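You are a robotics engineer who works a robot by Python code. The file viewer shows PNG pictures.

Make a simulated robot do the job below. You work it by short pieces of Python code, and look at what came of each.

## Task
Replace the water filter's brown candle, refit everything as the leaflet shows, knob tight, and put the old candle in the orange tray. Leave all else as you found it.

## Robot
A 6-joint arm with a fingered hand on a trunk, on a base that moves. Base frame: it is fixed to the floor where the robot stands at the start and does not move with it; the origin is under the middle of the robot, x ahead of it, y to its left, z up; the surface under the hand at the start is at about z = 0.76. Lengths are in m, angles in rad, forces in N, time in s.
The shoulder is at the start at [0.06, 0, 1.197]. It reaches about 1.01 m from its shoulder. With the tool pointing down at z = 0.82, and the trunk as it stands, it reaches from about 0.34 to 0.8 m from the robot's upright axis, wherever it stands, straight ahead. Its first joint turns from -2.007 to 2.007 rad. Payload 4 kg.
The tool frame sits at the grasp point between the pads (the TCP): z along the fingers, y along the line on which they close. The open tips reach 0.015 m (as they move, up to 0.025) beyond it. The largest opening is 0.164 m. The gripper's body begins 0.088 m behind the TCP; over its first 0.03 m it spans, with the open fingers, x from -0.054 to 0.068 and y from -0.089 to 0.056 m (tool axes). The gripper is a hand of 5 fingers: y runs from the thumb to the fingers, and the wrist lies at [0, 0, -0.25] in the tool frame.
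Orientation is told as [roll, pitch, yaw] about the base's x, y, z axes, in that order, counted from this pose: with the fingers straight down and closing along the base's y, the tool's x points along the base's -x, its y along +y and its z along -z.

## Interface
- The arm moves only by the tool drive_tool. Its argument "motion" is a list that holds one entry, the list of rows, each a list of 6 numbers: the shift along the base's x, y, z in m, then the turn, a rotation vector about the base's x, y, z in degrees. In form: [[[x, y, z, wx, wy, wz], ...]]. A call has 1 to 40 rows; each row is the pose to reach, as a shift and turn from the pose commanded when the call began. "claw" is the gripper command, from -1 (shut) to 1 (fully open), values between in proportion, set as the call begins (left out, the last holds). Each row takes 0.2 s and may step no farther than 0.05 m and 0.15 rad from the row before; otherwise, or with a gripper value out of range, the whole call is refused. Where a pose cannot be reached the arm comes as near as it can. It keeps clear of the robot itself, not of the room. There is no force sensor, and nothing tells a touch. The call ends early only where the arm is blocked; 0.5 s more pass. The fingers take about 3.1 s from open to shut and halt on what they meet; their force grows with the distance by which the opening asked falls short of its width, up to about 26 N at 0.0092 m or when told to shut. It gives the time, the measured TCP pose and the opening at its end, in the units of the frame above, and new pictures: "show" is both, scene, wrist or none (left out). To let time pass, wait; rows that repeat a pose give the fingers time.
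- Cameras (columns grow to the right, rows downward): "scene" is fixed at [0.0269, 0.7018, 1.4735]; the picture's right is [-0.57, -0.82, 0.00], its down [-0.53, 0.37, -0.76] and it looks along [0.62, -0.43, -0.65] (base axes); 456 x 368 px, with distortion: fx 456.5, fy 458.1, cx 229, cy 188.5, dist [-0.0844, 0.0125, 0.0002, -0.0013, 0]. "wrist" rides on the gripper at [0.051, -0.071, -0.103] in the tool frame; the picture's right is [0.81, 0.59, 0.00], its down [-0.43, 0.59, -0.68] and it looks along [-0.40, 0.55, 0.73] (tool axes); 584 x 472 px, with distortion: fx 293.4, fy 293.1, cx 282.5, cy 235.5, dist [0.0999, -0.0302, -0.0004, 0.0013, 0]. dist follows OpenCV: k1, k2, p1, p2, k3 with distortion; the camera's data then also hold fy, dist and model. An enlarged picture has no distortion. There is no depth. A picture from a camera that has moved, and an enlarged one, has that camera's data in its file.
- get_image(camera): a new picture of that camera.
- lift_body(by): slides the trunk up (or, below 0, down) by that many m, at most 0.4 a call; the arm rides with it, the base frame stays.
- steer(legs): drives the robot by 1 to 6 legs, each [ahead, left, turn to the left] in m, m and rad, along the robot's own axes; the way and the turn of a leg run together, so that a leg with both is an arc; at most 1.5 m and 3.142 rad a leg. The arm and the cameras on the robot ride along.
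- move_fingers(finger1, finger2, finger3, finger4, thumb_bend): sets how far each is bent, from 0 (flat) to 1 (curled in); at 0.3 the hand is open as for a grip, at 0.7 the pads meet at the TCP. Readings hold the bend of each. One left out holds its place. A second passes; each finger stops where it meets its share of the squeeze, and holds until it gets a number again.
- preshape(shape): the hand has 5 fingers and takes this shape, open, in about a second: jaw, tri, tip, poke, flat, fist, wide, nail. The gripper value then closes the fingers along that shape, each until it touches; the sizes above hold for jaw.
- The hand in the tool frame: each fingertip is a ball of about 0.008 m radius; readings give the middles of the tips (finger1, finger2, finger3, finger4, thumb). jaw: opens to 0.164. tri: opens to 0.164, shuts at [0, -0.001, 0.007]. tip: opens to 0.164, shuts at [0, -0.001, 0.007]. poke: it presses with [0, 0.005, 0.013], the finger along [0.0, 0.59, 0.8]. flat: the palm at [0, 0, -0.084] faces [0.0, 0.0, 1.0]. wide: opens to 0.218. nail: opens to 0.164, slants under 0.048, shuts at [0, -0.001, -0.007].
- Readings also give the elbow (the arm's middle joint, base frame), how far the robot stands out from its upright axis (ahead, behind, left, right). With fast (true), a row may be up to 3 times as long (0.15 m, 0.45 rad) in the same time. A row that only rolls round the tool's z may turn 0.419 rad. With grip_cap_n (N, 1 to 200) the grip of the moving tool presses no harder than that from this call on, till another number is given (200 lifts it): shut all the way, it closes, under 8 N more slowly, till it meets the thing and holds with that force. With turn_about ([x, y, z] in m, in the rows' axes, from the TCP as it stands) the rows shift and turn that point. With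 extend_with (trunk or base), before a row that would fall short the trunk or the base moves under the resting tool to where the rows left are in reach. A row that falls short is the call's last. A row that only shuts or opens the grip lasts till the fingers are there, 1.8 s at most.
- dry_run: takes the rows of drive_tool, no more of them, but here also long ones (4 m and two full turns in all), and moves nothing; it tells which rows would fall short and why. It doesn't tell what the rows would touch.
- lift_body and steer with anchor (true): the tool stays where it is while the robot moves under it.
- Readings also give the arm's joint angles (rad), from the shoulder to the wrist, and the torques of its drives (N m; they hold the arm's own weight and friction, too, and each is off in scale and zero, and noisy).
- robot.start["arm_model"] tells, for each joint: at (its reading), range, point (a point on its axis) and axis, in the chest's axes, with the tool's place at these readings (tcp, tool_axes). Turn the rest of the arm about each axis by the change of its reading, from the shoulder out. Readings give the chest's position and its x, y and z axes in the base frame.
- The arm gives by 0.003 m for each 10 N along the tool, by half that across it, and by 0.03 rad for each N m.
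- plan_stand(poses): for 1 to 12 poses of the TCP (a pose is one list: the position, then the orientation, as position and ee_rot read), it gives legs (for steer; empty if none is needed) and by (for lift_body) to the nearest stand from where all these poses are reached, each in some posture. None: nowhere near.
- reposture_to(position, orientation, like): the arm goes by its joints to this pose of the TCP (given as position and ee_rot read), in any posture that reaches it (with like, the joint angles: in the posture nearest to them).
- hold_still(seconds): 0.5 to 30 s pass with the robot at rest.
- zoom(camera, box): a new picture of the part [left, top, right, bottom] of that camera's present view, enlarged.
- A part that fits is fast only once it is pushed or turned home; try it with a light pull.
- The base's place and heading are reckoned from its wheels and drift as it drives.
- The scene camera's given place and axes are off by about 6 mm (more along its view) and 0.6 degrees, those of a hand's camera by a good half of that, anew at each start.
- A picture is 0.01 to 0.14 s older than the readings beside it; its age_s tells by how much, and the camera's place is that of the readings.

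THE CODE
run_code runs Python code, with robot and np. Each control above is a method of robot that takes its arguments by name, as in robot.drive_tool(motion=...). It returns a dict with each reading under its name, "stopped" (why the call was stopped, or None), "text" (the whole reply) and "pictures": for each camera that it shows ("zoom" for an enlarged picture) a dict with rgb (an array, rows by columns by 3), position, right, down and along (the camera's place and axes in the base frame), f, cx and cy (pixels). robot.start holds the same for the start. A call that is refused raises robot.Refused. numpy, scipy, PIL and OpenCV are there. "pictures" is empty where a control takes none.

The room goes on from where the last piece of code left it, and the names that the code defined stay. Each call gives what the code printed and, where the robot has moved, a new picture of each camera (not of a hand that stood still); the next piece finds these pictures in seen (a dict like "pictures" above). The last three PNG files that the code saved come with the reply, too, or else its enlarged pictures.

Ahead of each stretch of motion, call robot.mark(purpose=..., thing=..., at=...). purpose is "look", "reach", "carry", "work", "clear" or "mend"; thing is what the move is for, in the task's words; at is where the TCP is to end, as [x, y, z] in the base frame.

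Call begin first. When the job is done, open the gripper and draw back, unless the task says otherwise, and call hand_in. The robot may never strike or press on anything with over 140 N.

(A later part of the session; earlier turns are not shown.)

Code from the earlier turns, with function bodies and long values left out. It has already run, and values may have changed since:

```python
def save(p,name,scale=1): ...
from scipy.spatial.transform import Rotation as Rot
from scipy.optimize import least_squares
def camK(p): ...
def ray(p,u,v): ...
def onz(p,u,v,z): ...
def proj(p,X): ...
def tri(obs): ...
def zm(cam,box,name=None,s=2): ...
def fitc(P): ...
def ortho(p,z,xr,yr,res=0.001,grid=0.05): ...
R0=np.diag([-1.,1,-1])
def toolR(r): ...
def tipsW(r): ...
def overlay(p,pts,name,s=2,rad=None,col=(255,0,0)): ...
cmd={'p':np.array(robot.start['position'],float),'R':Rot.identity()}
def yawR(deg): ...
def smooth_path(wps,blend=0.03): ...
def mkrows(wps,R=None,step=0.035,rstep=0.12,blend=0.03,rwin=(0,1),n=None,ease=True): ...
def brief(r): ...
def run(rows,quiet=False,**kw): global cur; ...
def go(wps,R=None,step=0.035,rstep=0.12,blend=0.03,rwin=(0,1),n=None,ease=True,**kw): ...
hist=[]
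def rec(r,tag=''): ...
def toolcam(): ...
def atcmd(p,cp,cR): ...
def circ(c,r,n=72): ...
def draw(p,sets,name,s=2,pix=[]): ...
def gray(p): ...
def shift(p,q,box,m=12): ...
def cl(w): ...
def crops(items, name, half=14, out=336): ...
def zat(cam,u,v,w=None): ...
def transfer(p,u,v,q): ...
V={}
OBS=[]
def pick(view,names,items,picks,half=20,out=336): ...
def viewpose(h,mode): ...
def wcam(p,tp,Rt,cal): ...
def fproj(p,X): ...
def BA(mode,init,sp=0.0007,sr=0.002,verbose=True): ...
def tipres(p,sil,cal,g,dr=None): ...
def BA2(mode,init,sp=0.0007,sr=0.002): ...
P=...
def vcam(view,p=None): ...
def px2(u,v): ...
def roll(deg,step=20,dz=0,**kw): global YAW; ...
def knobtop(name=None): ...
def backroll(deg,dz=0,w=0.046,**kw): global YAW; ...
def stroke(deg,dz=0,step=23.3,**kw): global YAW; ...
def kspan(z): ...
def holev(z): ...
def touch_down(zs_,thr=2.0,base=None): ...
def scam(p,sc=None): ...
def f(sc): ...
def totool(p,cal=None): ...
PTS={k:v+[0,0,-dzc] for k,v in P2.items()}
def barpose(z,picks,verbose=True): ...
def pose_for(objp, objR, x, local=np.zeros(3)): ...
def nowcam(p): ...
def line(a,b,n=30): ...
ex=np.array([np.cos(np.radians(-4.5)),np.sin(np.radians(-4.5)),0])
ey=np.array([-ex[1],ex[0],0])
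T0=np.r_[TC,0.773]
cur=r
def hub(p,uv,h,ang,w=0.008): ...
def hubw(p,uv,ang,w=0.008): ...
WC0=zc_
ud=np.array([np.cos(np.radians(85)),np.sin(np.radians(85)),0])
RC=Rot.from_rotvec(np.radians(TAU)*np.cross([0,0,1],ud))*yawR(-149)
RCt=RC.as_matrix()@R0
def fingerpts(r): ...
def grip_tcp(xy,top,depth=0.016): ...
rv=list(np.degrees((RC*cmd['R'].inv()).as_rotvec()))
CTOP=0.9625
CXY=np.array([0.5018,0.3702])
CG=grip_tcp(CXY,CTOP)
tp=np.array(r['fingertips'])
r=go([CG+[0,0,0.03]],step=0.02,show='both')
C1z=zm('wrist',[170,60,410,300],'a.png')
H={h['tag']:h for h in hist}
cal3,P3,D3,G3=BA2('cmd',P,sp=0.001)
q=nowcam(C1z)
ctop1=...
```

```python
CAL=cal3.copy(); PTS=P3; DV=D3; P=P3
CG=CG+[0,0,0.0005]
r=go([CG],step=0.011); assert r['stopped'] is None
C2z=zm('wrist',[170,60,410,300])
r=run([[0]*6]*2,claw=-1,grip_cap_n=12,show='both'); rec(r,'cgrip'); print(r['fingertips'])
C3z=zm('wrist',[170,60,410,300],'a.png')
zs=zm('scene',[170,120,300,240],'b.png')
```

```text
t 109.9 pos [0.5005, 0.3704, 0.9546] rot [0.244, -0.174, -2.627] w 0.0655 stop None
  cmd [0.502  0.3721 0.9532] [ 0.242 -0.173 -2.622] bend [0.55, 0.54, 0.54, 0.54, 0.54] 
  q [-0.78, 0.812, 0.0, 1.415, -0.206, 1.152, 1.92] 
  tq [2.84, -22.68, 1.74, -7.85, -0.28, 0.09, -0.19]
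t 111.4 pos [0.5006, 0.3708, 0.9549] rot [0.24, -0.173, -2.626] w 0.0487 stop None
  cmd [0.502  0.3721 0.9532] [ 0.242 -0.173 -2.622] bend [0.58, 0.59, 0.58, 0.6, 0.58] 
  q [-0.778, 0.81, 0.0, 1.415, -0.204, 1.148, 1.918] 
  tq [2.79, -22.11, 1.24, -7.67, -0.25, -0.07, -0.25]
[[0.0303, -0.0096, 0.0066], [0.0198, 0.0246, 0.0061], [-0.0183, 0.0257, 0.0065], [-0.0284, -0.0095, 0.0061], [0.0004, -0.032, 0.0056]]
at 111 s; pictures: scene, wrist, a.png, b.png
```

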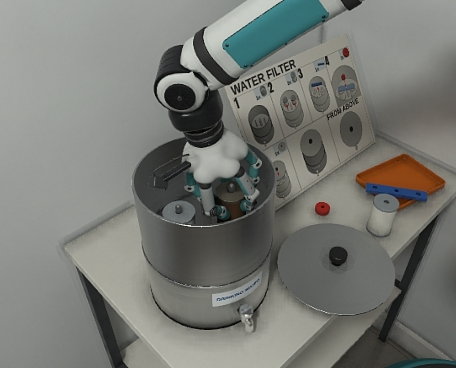

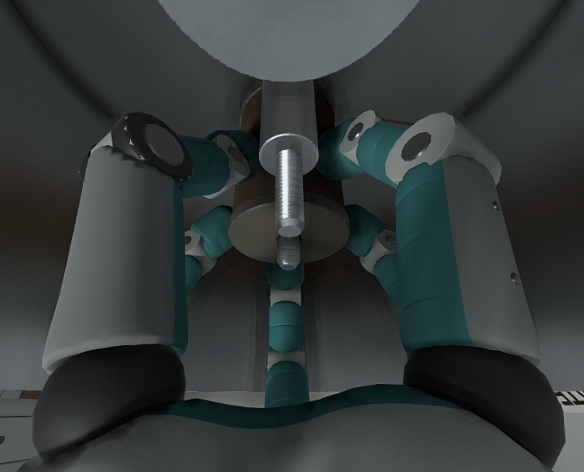

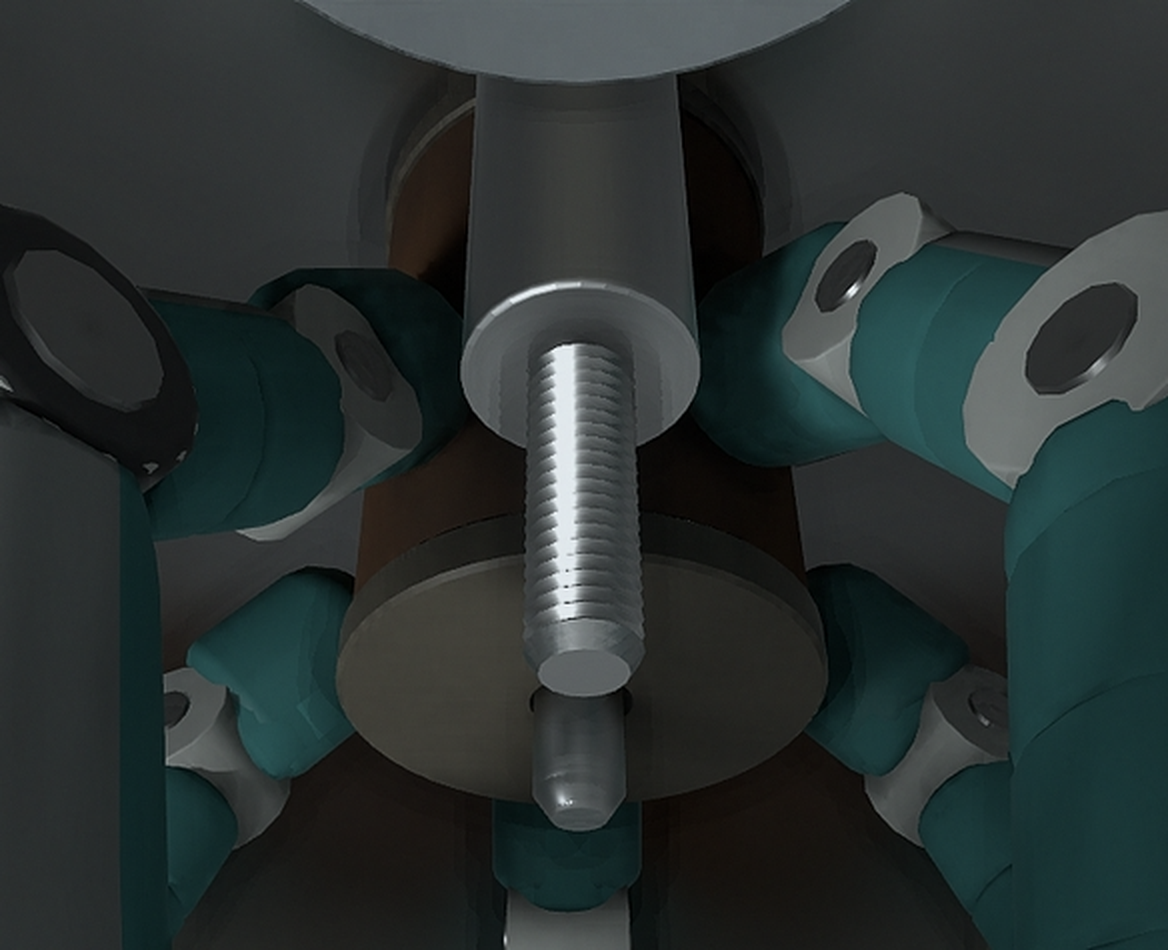

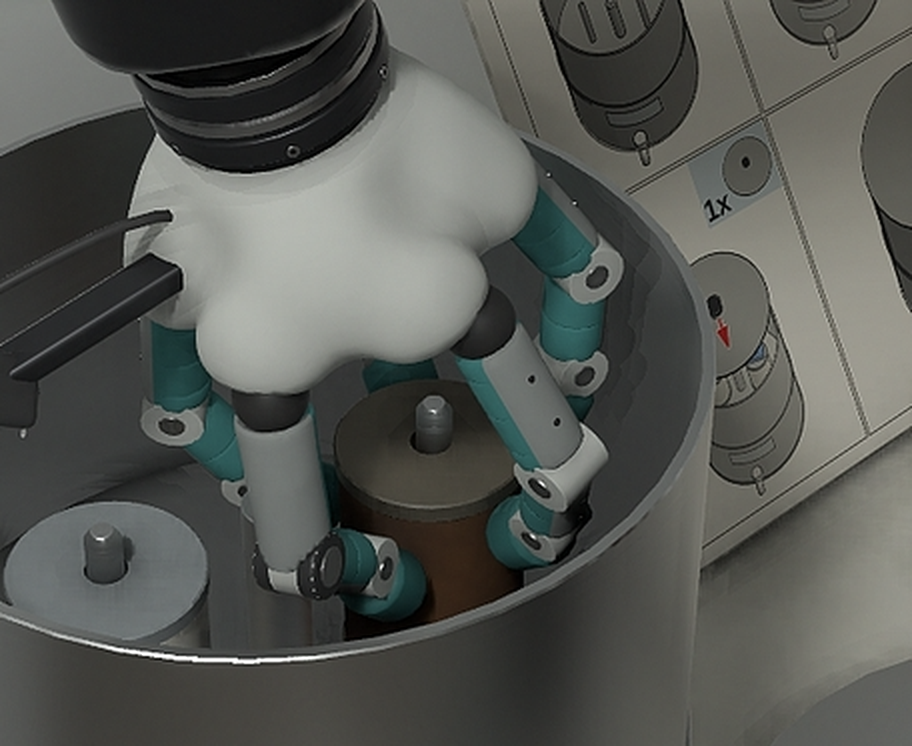

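```python
robot.mark(purpose='carry',thing='brown candle',at=[0.50,-0.163,0.832])
r=run([[0,0,d,0,0,0] for d in (0.003,0.008,0.015,0.025)],show='both'); rec(r,'cl1'); print(r['fingertips'])
C4z=zm('wrist',[170,60,410,300],'a.png')
zs=zm('scene',[170,120,300,240],'b.png')
```

```text
t 112.7 pos [0.5008, 0.371, 0.9811] rot [0.24, -0.171, -2.626] w 0.0487 stop None
  cmd [0.502  0.3721 0.9782] [ 0.242 -0.173 -2.622] bend [0.58, 0.59, 0.59, 0.6, 0.58] 
  q [-0.78, 0.768, 0.0, 1.419, -0.201, 1.187, 1.911] 
  tq [2.29, -22.61, 2.17, -9.29, -0.39, 0.31, -0.26]
[[0.0303, -0.0096, 0.0066], [0.0176, 0.0247, 0.0056], [-0.0189, 0.025, 0.0062], [-0.0284, -0.0095, 0.0061], [0.0004, -0.032, 0.0056]]
at 113 s; pictures: scene, wrist, a.png, b.png
```

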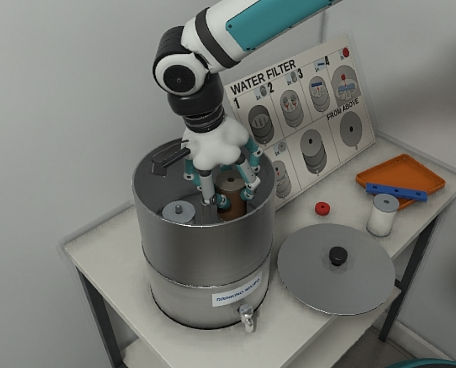

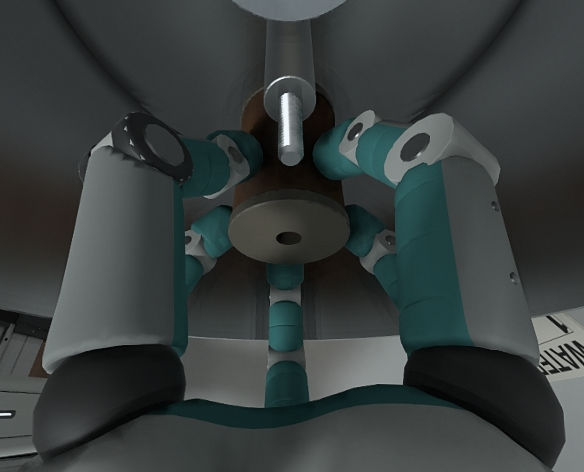

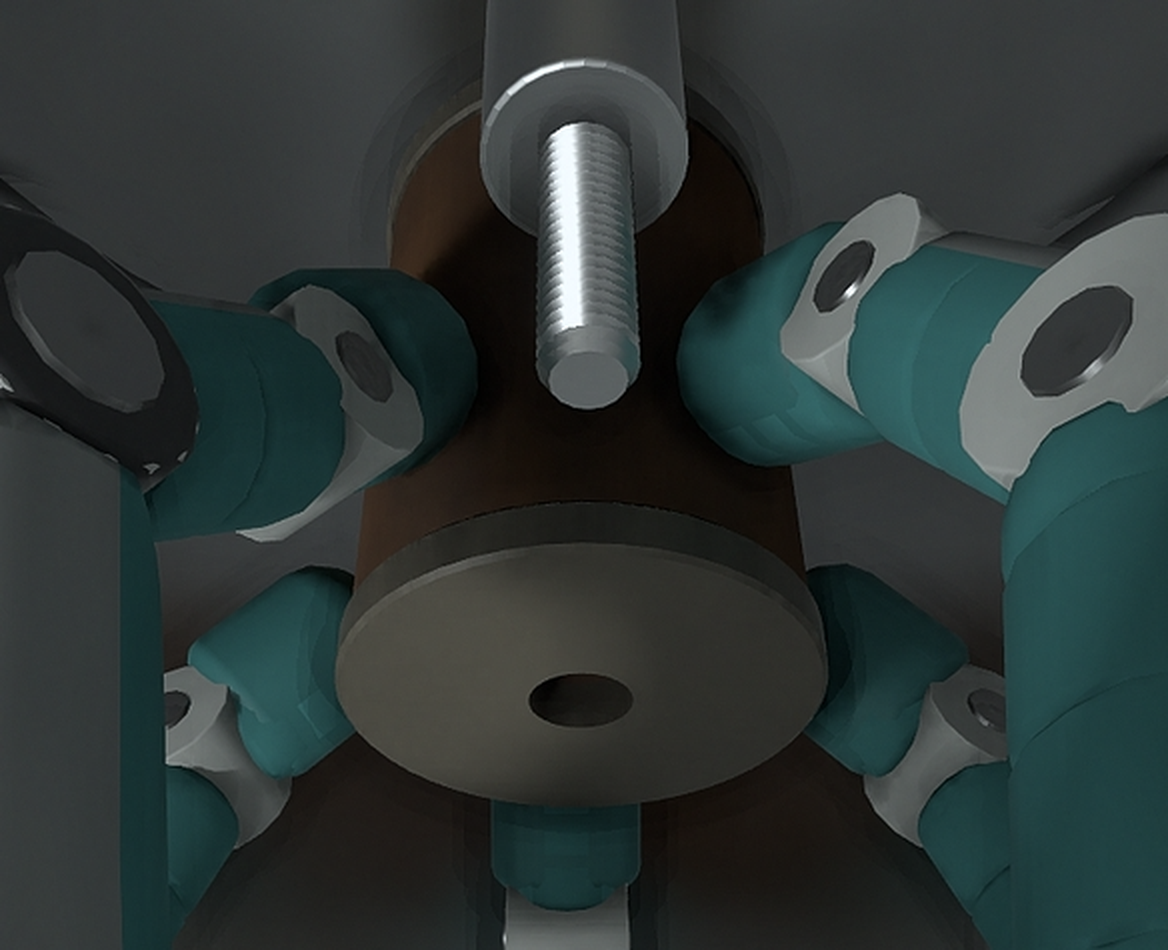

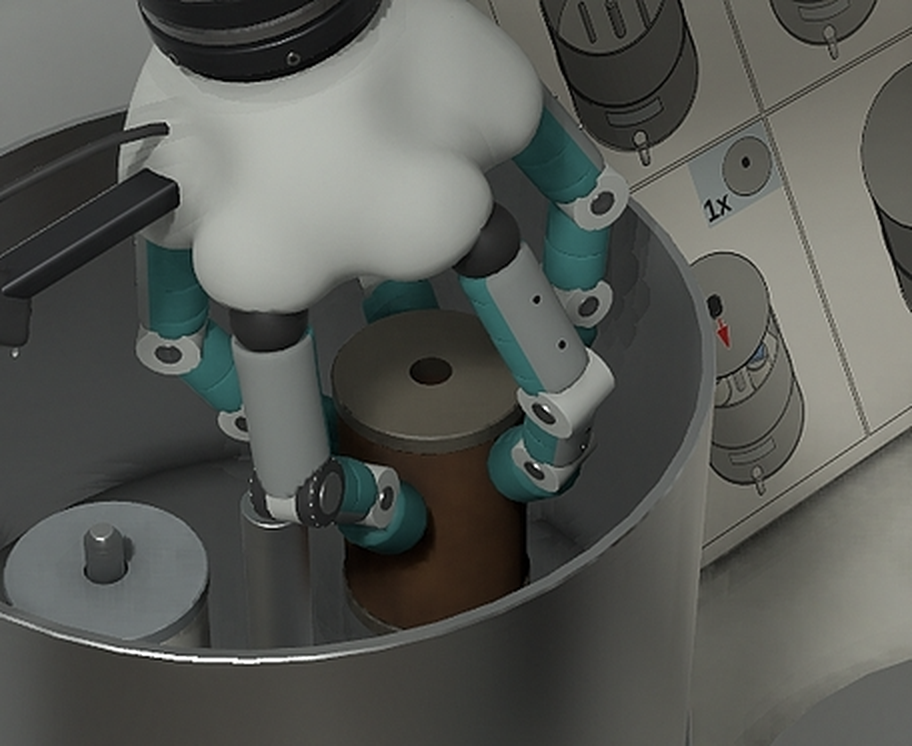

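```python
r=go([CG+[0,0,0.104]],step=0.018,show='both'); rec(r,'cl2'); print(r['fingertips'])
C5z=zm('wrist',[170,60,410,300],'a.png')
C5s=zm('scene',[185,110,285,215],'b.png')
```

```text
t 114.3 pos [0.5004, 0.3725, 1.0587] rot [0.241, -0.172, -2.623] w 0.0483 stop None
  cmd [0.502  0.3721 1.0572] [ 0.242 -0.173 -2.622] bend [0.58, 0.59, 0.59, 0.6, 0.58] 
  q [-0.778, 0.67, 0.0, 1.372, -0.194, 1.332, 1.881] 
  tq [1.6, -20.73, 2.12, -9.09, -0.29, 0.31, -0.16]
[[0.0303, -0.0096, 0.0066], [0.0191, 0.0242, 0.0062], [-0.0189, 0.025, 0.0062], [-0.0284, -0.0095, 0.0061], [0.0004, -0.032, 0.0056]]
at 114 s; pictures: scene, wrist, a.png, b.png
```

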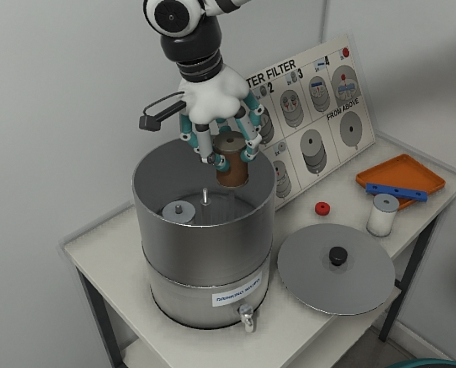

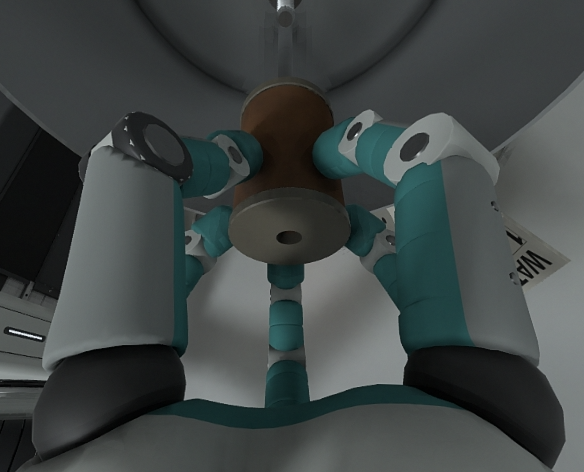

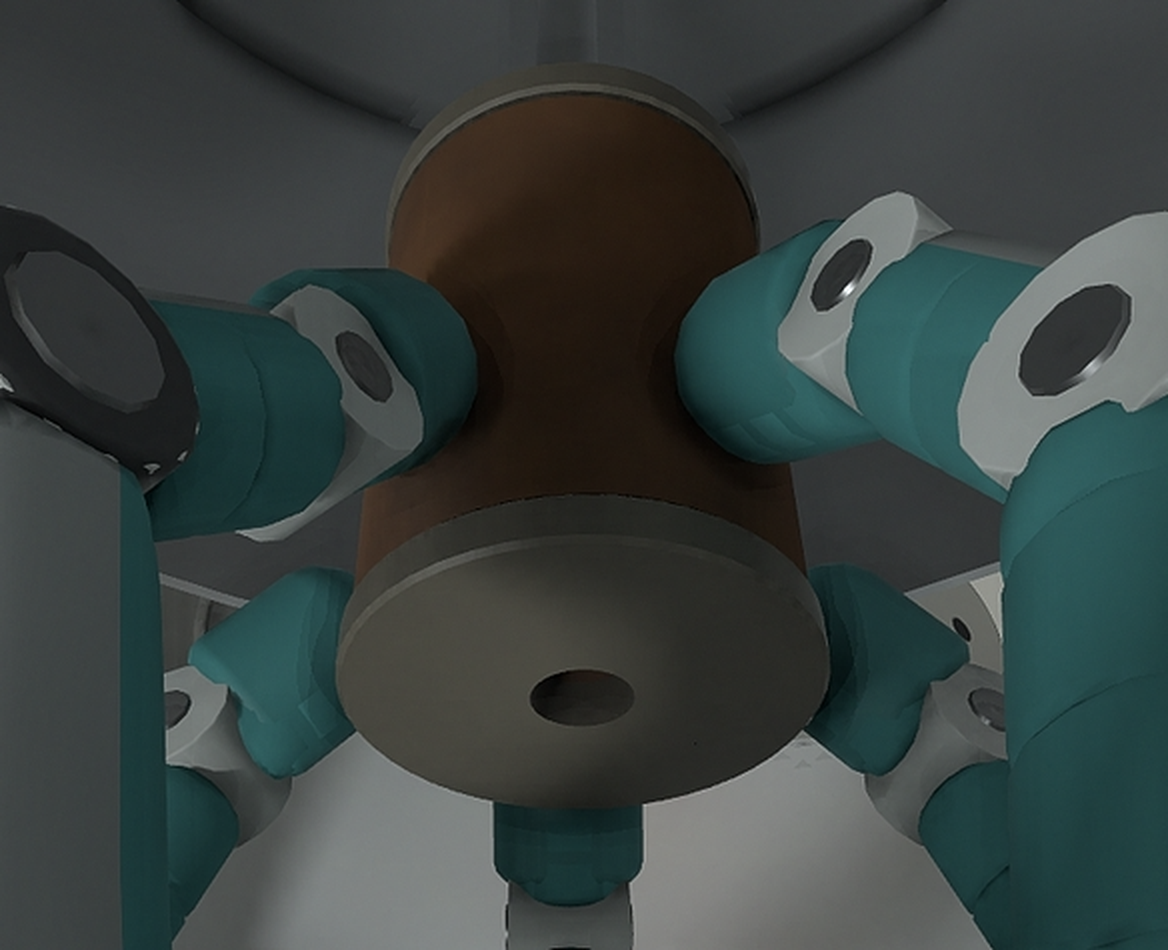

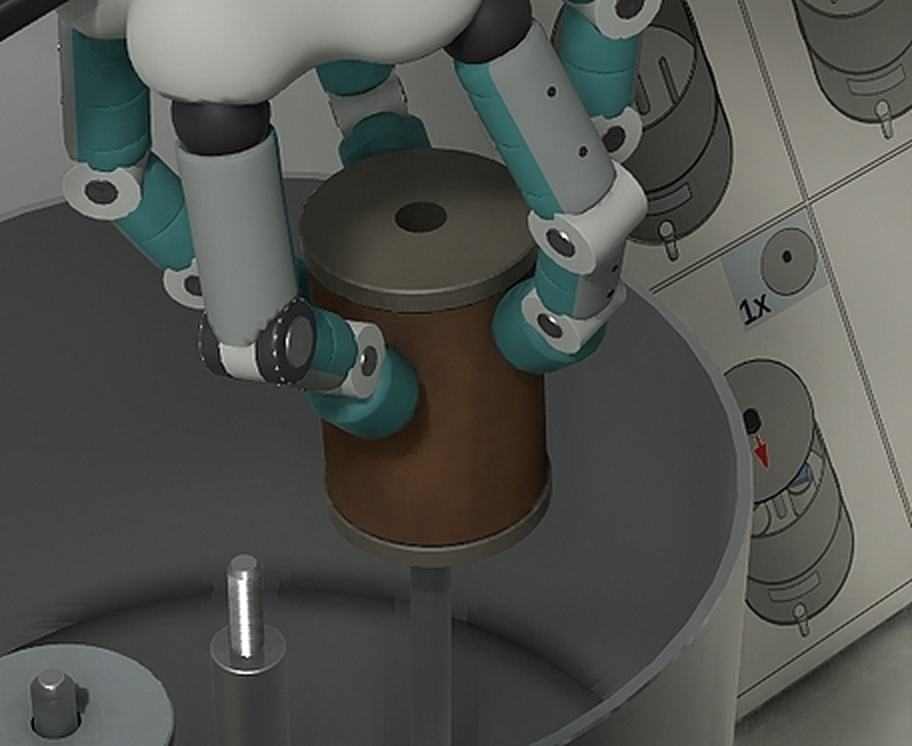

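```python
from scipy.ndimage import map_coordinates, gaussian_filter
CH=0.079
def cframe(x):
    # x: top centre (3), tilt (2) about the frame that is upright at pose RC ; returns origin, axes (toward camera, side, down)
    up=RCt.T@np.array([0,0,1.]); e1=RCt.T@ud; e2=np.cross(up,e1)
    R=Rot.from_rotvec(x[3]*e2+x[4]*e1).as_matrix()
    return x[:3],R@e1,R@e2,-(R@up)
ARCS=dict(hole=(0.00575,0,np.r_[0:360:15]),far=(0.0267,0.0002,np.r_[100:261:6]),caplow=(0.027,0.005,np.r_[-60:61:5]),bot=(0.027,CH-0.0005,np.r_[-62:63:4]),junc=(0.0262,CH-0.005,np.r_[-60:61:5]))
def arcpts(x,k,da=0):
    r,z,a=ARCS[k]; a=np.radians(a+da); o,e1,e2,dn=cframe(x)
    return o+r*(np.outer(np.cos(a),e1)+np.outer(np.sin(a),e2))+z*dn
def projs(q,X):
    R=np.array([q['right'],q['down'],q['along']]); x=(X-q['position'])@R.T
    return np.c_[q['f']*x[:,0]/x[:,2]+q['cx'],q['f']*x[:,1]/x[:,2]+q['cy']]
def fit_picks(z,picks,x0=None):
    q=totool(z)
    def f(x):
        out=[]
        for k,pts in picks.items():
            r,zz,_=ARCS[k]; o,e1,e2,dn=cframe(x); a=np.linspace(0,2*np.pi,720)
            uv=projs(q,o+r*(np.outer(np.cos(a),e1)+np.outer(np.sin(a),e2))+zz*dn); c=uv.mean(0)
            for p_ in pts:
                p_=np.array(px2(*p_)); i=np.linalg.norm(uv-p_,axis=1).argmin(); t=uv[(i+1)%720]-uv[i-1]; n=np.array([t[1],-t[0]])/np.linalg.norm(t)
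                out.append((p_-uv[i])@n)
        return np.array(out)
    x0=np.r_[RCt.T@np.array([0,0,0.016])+[0,0,0.0065],0,0] if x0 is None else x0
    s=least_squares(f,x0,x_scale=1e-3); return s.x,np.abs(s.fun).max()
def fit_edges(z,x0,keys=None,w=(3,2,1.5)):
    q=totool(z); im=gaussian_filter(np.sqrt(z['rgb'].astype(float)),(0.7,0.7,0)); x=np.array(x0); keys=keys or list(ARCS)
    for ww in w:
        E={}
        for k in keys:
            uv=projs(q,arcpts(x,k)); t=projs(q,arcpts(x,k,0.5))-uv; n=np.c_[t[:,1],-t[:,0]]; n/=np.linalg.norm(n,axis=1)[:,None]
            s=np.arange(-ww,ww+.01,0.1); Pq=uv[:,None]+n[:,None]*s[None,:,None]
            sm=lambda Pq:np.stack([map_coordinates(im[...,c],[Pq[...,1],Pq[...,0]],order=3,mode='nearest') for c in range(3)],-1)
            g=np.linalg.norm(sm(Pq+0.5*n[:,None])-sm(Pq-0.5*n[:,None]),axis=-1); i=g.argmax(1); ok=(i>0)&(i<len(s)-1)&(g.max(1)>0.12)
            E[k]=(uv+n*s[i][:,None],n,ok)
        f=lambda x:np.concatenate([(((projs(q,arcpts(x,k))-E[k][0])*E[k][1]).sum(1))[E[k][2]] for k in keys])
        s_=least_squares(f,x,x_scale=1e-3,loss='soft_l1',f_scale=0.4); x=s_.x
    print('  edge res',{k:(int(E[k][2].sum()),round(float(np.median((((projs(q,arcpts(x,k))-E[k][0])*E[k][1]).sum(1))[E[k][2]])),2)) for k in keys if E[k][2].any()})
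    return x
def crep(x,cp=None,cR=None):
    cp=cmd['p'] if cp is None else cp; Rt=(cmd['R'] if cR is None else cR).as_matrix()@R0
    o,e1,e2,dn=cframe(x); top=cp+Rt@o; bot=top+Rt@dn*CH
    print('  top',np.round(top,4),'bot',np.round(bot,4),'tilt',np.round(np.degrees(x[3:]),2)); return top,bot
pk=dict(hole=[(530,699),(582,669),(634,697),(582,726)],far=[(338,695),(385,757),(480,798),(582,808),(700,790),(790,742),(828,685)],caplow=[(440,522),(582,493),(720,517),(370,570),(795,565)],bot=[(410,152),(480,86),(574,62),(670,86),(740,152)],junc=[(420,168),(490,112),(574,93),(660,112),(725,165)])
X5,e=fit_picks(C5z,pk); print(e); crep(X5); X5=fit_edges(C5z,X5); crep(X5)
draw(totool(C5z),[arcpts(X5,k) for k in ARCS],'a.png')
Rt=cmd['R'].as_matrix()@R0
ARCS_=dict(ARCS)
def worldcirc(x,cp,Rt):
    o,e1,e2,dn=cframe(x); a=np.linspace(0,2*np.pi,60)
    return [cp+(o+r*(np.outer(np.cos(a),e1)+np.outer(np.sin(a),e2))+z*dn)@Rt.T for r,z in [(0.00575,0),(0.027,0.0005),(0.027,CH-0.0005)]]
draw(scam(C5s),worldcirc(X5,cmd['p'],Rt)+[circ(PTS['R'],0.005,24),circ(PTS['R']-[0,0,0.02],0.005,24)],'b.png')
```

```text
1.9308895723187975
  top [0.5032 0.371  1.0667] bot [0.5022 0.3666 0.9878] tilt [3.27 0.48]
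  edge res {'hole': (24, -0.15), 'far': (27, -0.11), 'caplow': (25, 0.1), 'bot': (32, 0.3), 'junc': (25, -0.41)}
  top [0.5032 0.3711 1.0668] bot [0.5021 0.3671 0.9879] tilt [2.97 0.57]
at 114 s; pictures: a.png, b.png
```

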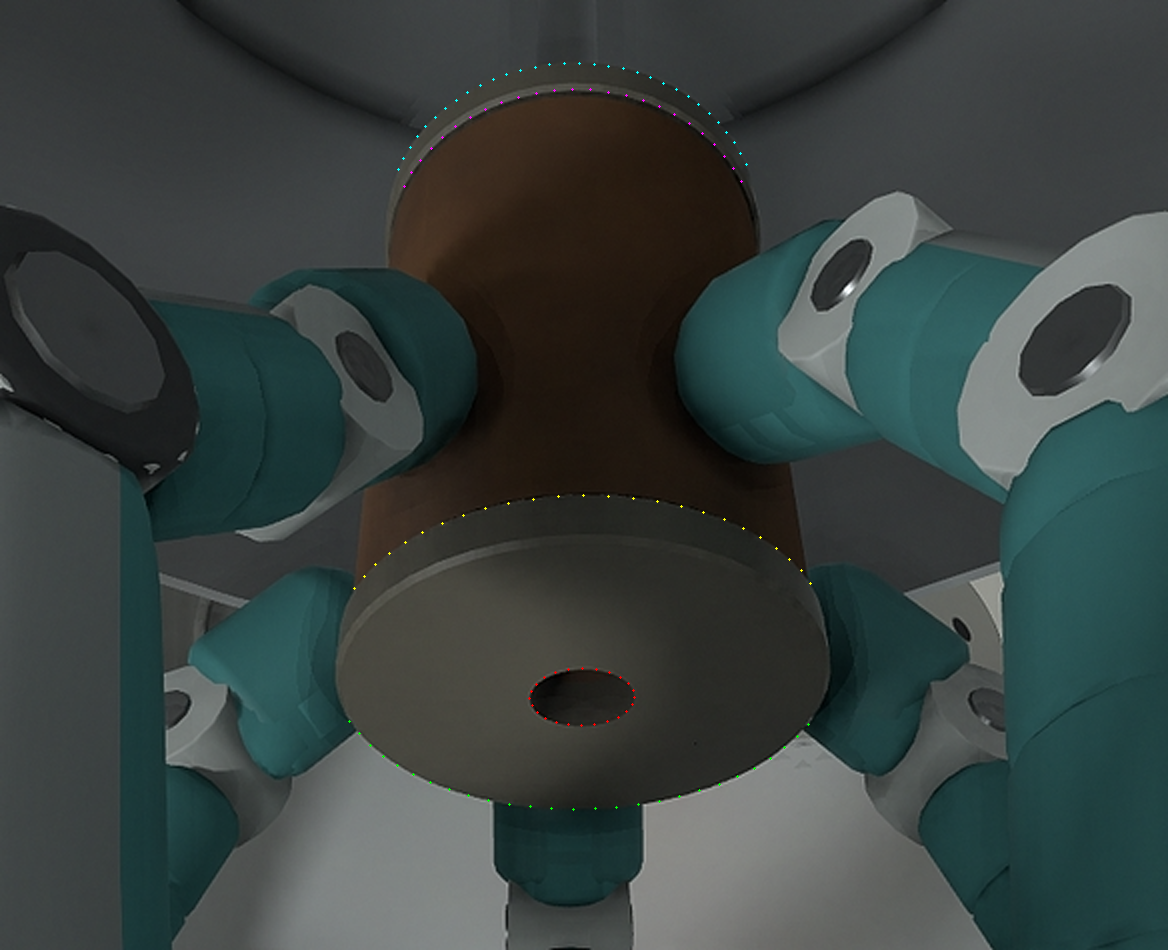

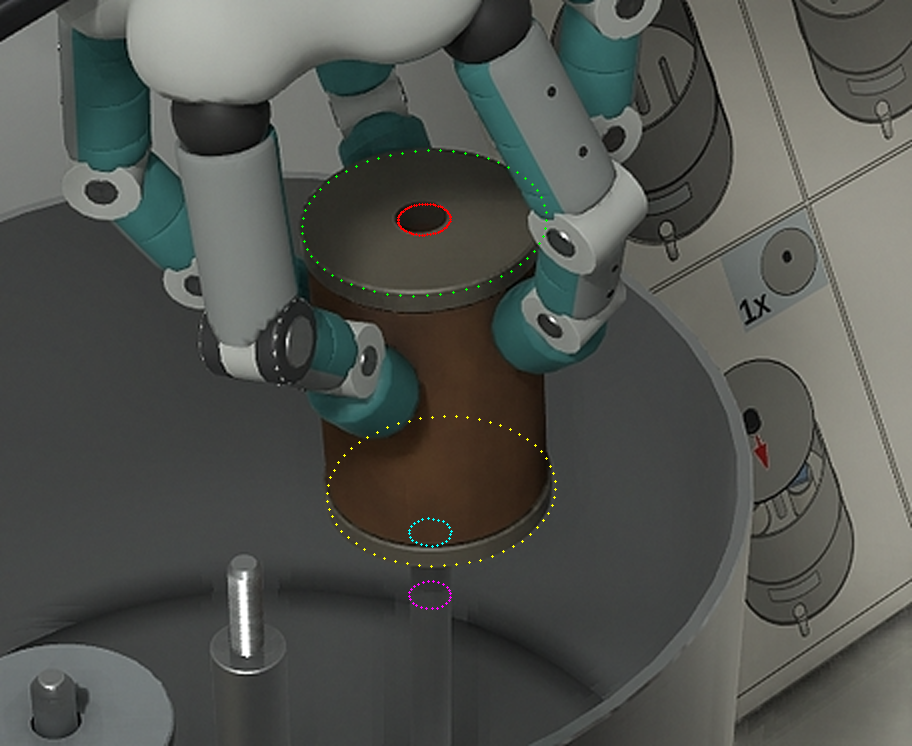

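```python
def upright(x,R=None):
    # hand rotation (near R) that makes the held candle vertical
    R=cmd['R'] if R is None else R; o,e1,e2,dn=cframe(x); d=R.as_matrix()@R0@dn
    ax=np.cross(d,[0,0,-1.]); return Rot.from_rotvec(ax/np.linalg.norm(ax)*np.arcsin(np.linalg.norm(ax)))*R
def tcp_for_bot(x,R,bot):
    o,e1,e2,dn=cframe(x); return np.array(bot)-R.as_matrix()@R0@(o+dn*CH)
OLDXY=(T0+0.092*ex-0.135*ey)[:2]; Ru=upright(X5); p=tcp_for_bot(X5,Ru,[*OLDXY,0.771]); print(p)
robot.mark(purpose='carry',thing='brown candle',at=list(p-[0,0,0.01]))
r=go([(0.502,0.372,1.105),(0.497,0.2,1.105),(p[0],p[1],1.0),p],R=Ru,step=0.04,blend=0.045,rwin=(0.05,0.6),show='both'); rec(r,'ctray'); print(r['fingertips'])
C6z=zm('wrist',[170,60,410,300],'a.png'); X6=fit_edges(C6z,X5,w=(6,3,2)); crep(X6)
zs=zm('scene',[340,110,456,220],'b.png')
```

```text
[ 0.49571971 -0.16302552  0.84050822]
t 119.4 pos [0.4945, -0.1623, 0.8408] rot [0.204, -0.136, -2.616] w 0.0492 stop None
  cmd [ 0.4957 -0.163   0.8405] [ 0.205 -0.135 -2.616] bend [0.58, 0.59, 0.59, 0.6, 0.58] 
  q [0.234, 0.695, 0.0, 2.049, -0.618, 0.424, 1.37] 
  tq [2.2, -18.35, 2.33, -6.15, -0.28, -0.16, -0.19]
[[0.0303, -0.0096, 0.0066], [0.0191, 0.0242, 0.0062], [-0.0186, 0.025, 0.0066], [-0.0278, -0.0089, 0.0044], [0.0001, -0.0316, 0.0062]]
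  edge res {'hole': (24, -0.05), 'far': (27, -0.09), 'caplow': (24, 0.16), 'bot': (32, 0.35), 'junc': (25, -0.5)}
  top [ 0.4972 -0.164   0.8502] bot [ 0.4968 -0.1657  0.7712] tilt [4.17 0.77]
at 119 s; pictures: scene, wrist, a.png, b.png
```

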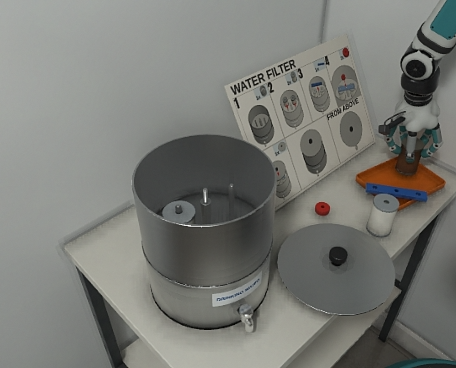

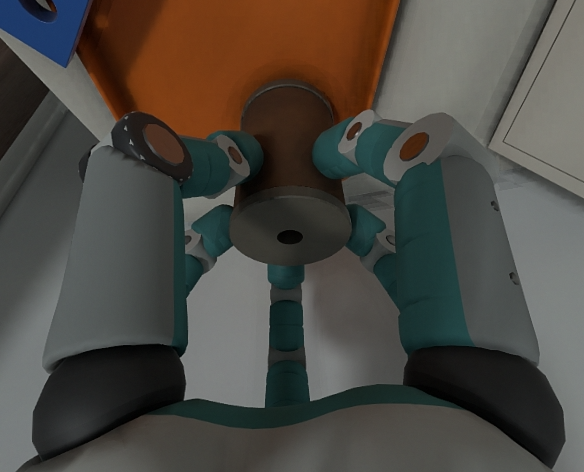

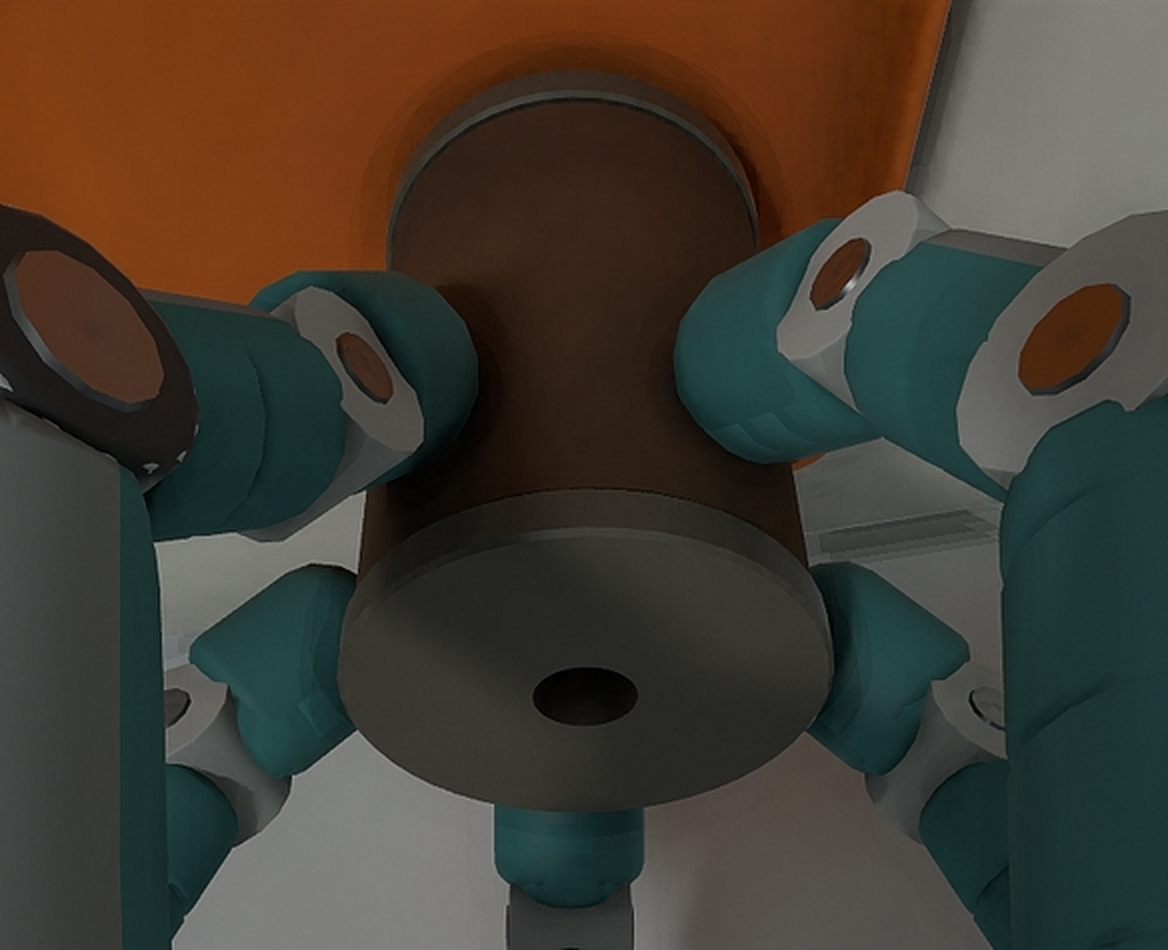

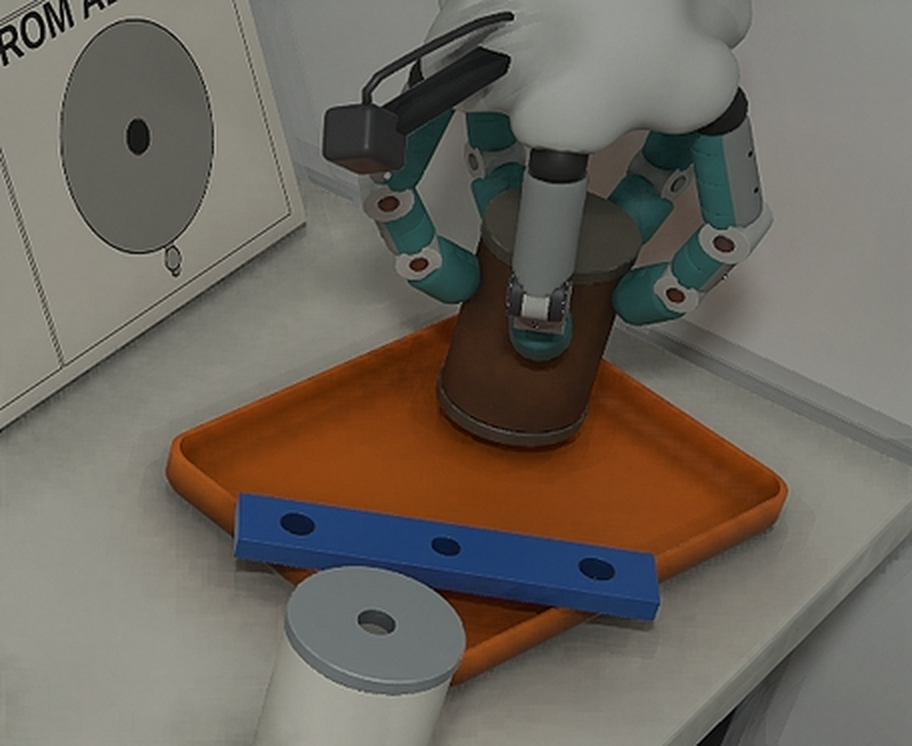

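```python
Ru=upright(X6); p=tcp_for_bot(X6,Ru,[*OLDXY,0.7645])
r=go([p],R=Ru,n=2,quiet=True,show='wrist'); print(r['position'],r['joint torques']); Wb=r['pictures']['wrist']; t0=r['joint torques'][1]
for k in range(4):
    r=go([cmd['p']+[0,0,-0.002]],n=1,quiet=True,show='wrist')
    s1=shift(Wb,r['pictures']['wrist'],(245,205,335,258),6)
    print(np.round(cmd['p'][2],4),r['position'],r['joint torques'],s1)
    if abs(s1[1])>0.45 or r['joint torques'][1]-t0>2.2: break
z=zm('wrist',[170,60,410,300],'a.png'); X7=fit_edges(z,X6,w=(4,3,2)); crep(X7)
zs=zm('scene',[340,110,456,220],'b.png')
```

```text
[0.4946, -0.1637, 0.8342] [1.35, -18.68, 2.35, -5.01, -0.22, -0.1, -0.14]
0.8319 [0.4939, -0.1639, 0.8338] [1.42, -17.92, 1.65, -4.49, -0.18, -0.11, -0.2] [0.06 0.06 0.99]
0.8299 [0.4942, -0.1639, 0.8335] [2.24, -15.98, 1.44, -4.69, -0.14, -0.07, -0.28] [0.18 0.69 0.99]
  edge res {'hole': (24, -0.15), 'far': (27, -0.19), 'caplow': (25, 0.12), 'bot': (31, 0.38), 'junc': (25, -0.52)}
  top [ 0.4967 -0.1651  0.8398] bot [ 0.4968 -0.1645  0.7608] tilt [3.78 0.72]
at 122 s; pictures: scene, wrist, a.png, b.png
```

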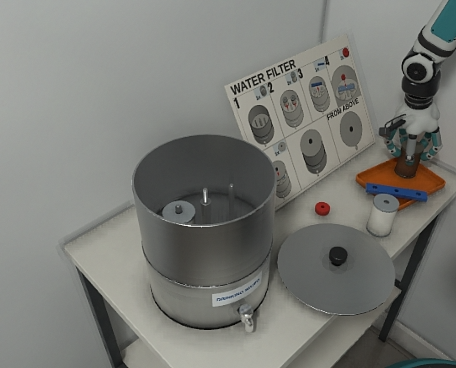

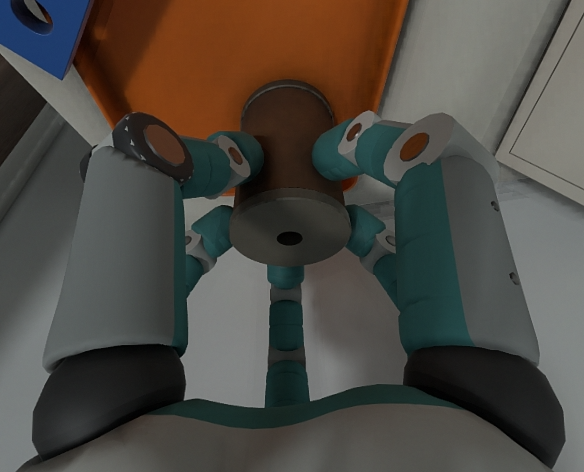

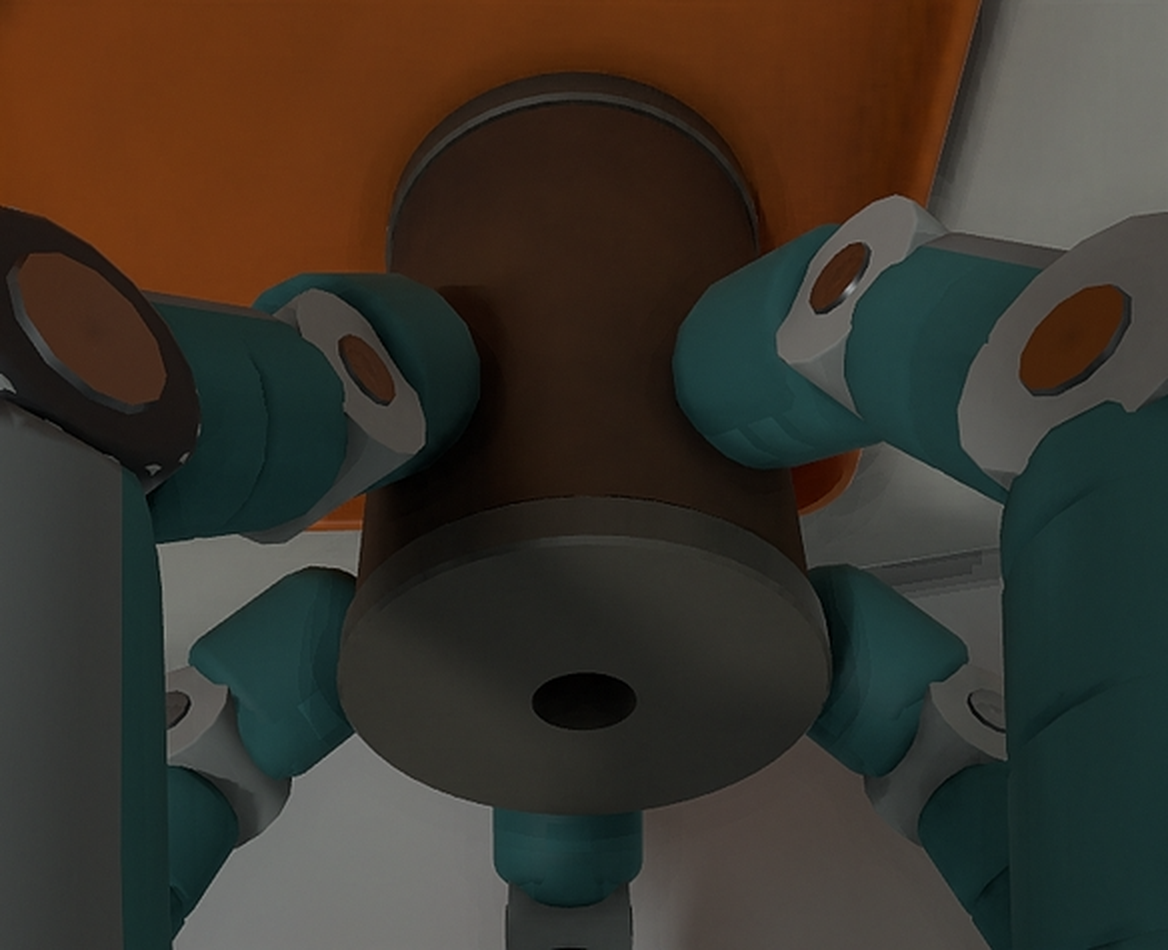

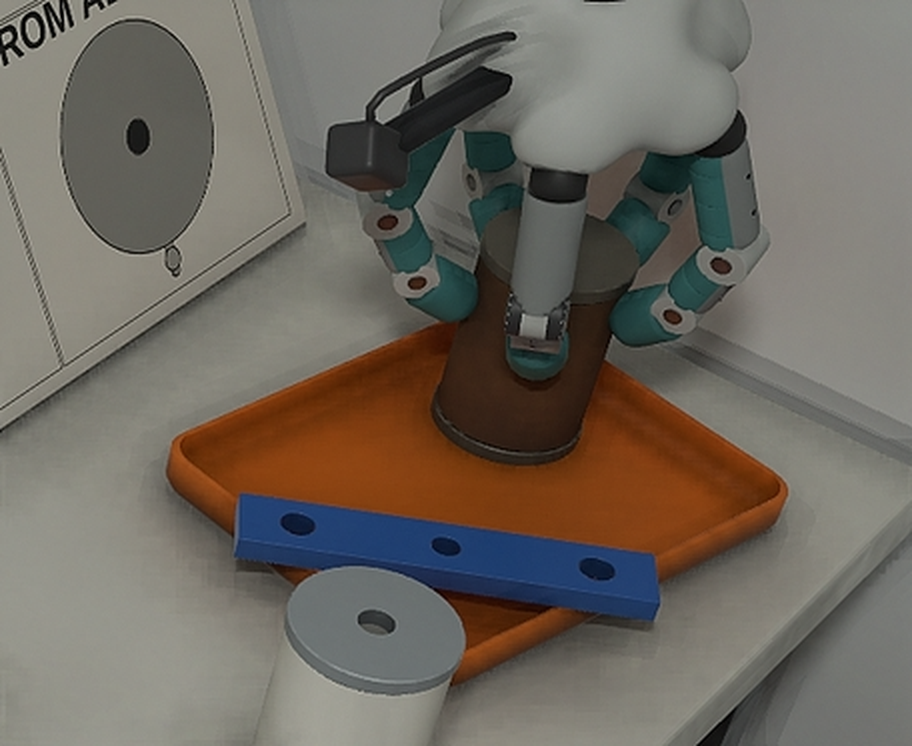

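```python
robot.mark(purpose='clear',thing='brown candle',at=list(cmd['p']+[0,0,0.06]))
r=run([[0,0,0.002,0,0,0]]*4,claw=cl(0.074),quiet=True); print(r['fingertips'])
R19=Rot.from_rotvec(np.radians(19)*np.cross([0,0,1],ud))*yawR(-149); R19t=R19.as_matrix()@R0
NG=np.array([0.4035,0.044,0.837-0.0172])-R19t@np.array([0,0,0.0065])
robot.mark(purpose='reach',thing='new candle',at=list(NG))
p=cmd['p'].copy()
r=go([p+[0,0,0.075],[NG[0],NG[1],0.905],NG+[0,0,0.04]],R=R19,step=0.032,blend=0.03,rwin=(0.2,0.8),show='both'); rec(r,'n0'); print(r['fingertips'])
N0z=zm('wrist',[170,20,410,260],'a.png')
zs=zm('scene',[320,130,456,245],'b.png')
```

```text
[[0.0413, -0.0136, 0.006], [0.0246, 0.0352, 0.0066], [-0.0251, 0.035, 0.0071], [-0.0409, -0.0131, 0.0058], [0.0005, -0.0441, 0.0064]]
t 126.7 pos [0.4026, 0.0455, 0.8688] rot [0.275, -0.196, -2.625] w 0.0737 stop None
  cmd [0.4037 0.0461 0.8659] [ 0.272 -0.193 -2.627] bend [0.52, 0.52, 0.52, 0.52, 0.52] 
  q [-0.344, 0.534, 0.0, 2.307, -0.623, 0.531, 1.951] 
  tq [1.11, -13.74, 1.86, -4.54, -0.09, 0.22, -0.18]
[[0.0431, -0.0143, 0.0058], [0.0253, 0.0362, 0.0067], [-0.0267, 0.0365, 0.0072], [-0.0421, -0.0134, 0.0064], [0.0005, -0.0452, 0.0064]]
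at 127 s; pictures: scene, wrist, a.png, b.png
```

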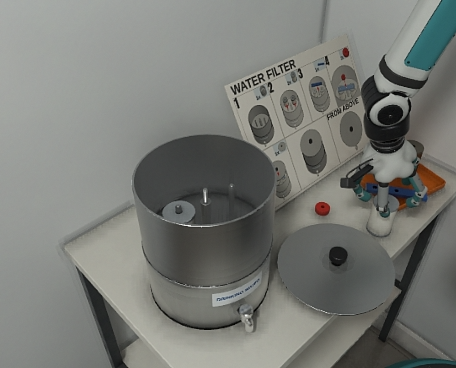

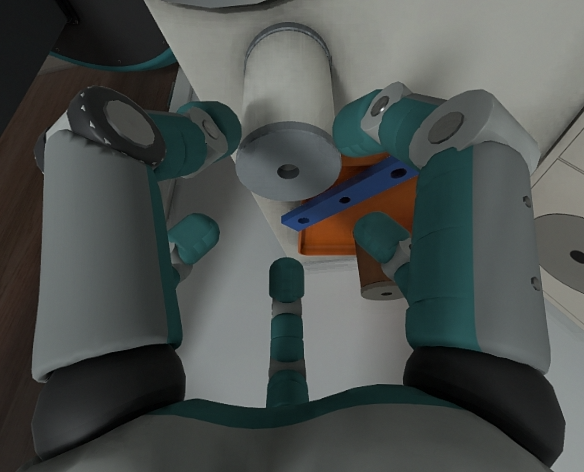

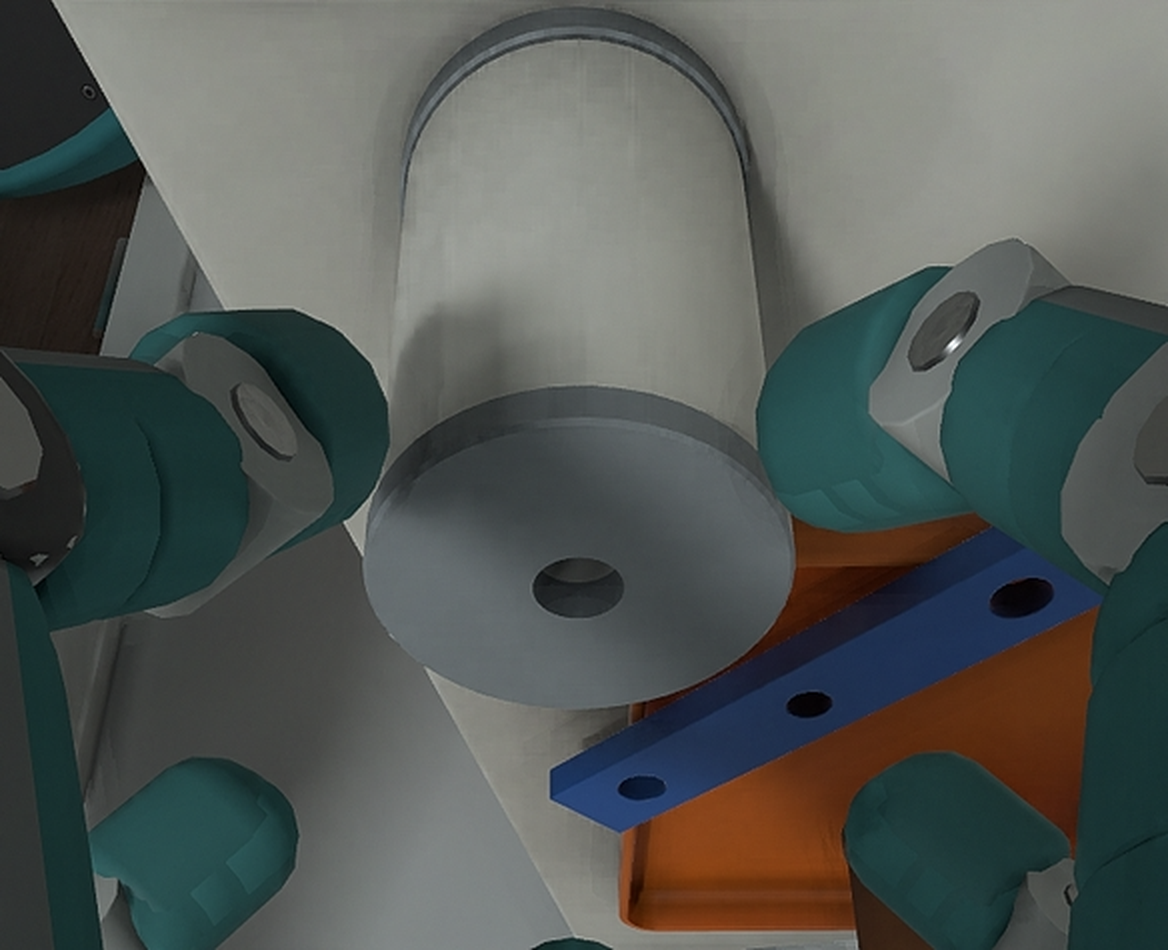

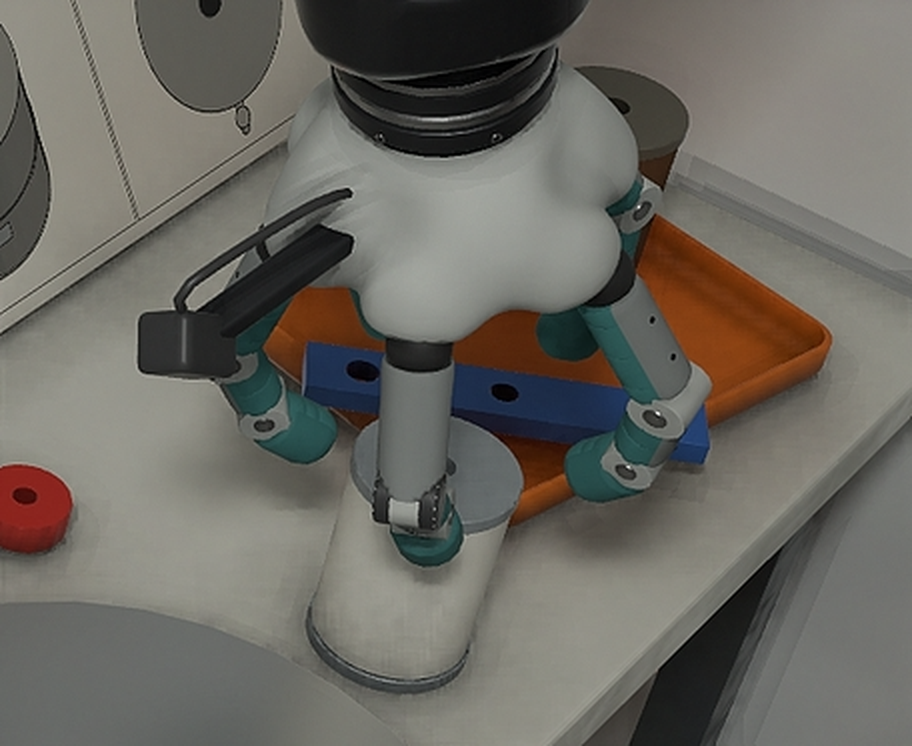

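```python
pk=dict(hole=[(533,588),(578,557),(624,587),(578,618)],far=[(366,590),(395,643),(480,694),(580,708),(690,690),(765,642),(793,590)],caplow=[(440,422),(580,385),(720,425),(392,470)],bot=[(420,100),(490,30),(578,7),(670,32),(735,105)],junc=[(425,125),(490,62),(578,39),(665,62),(728,128)])
x0=np.r_[cmd['R'].as_matrix().__matmul__(R0).T@(np.array([0.4035,0.044,0.837])-cmd['p']),np.radians(-2),0]
XN,e=fit_picks(N0z,pk,x0); print(e); XN=fit_edges(N0z,XN); top,bot=crep(XN)
```

```text
1.8510286216151395
  edge res {'hole': (24, -0.14), 'far': (27, -0.1), 'caplow': (23, 0.1), 'bot': (32, 0.29), 'junc': (24, -0.51)}
  top [0.4047 0.0431 0.836 ] bot [0.4046 0.0433 0.757 ] tilt [-2.21  0.07]
at 127 s; pictures: none, as the robot has not moved
```

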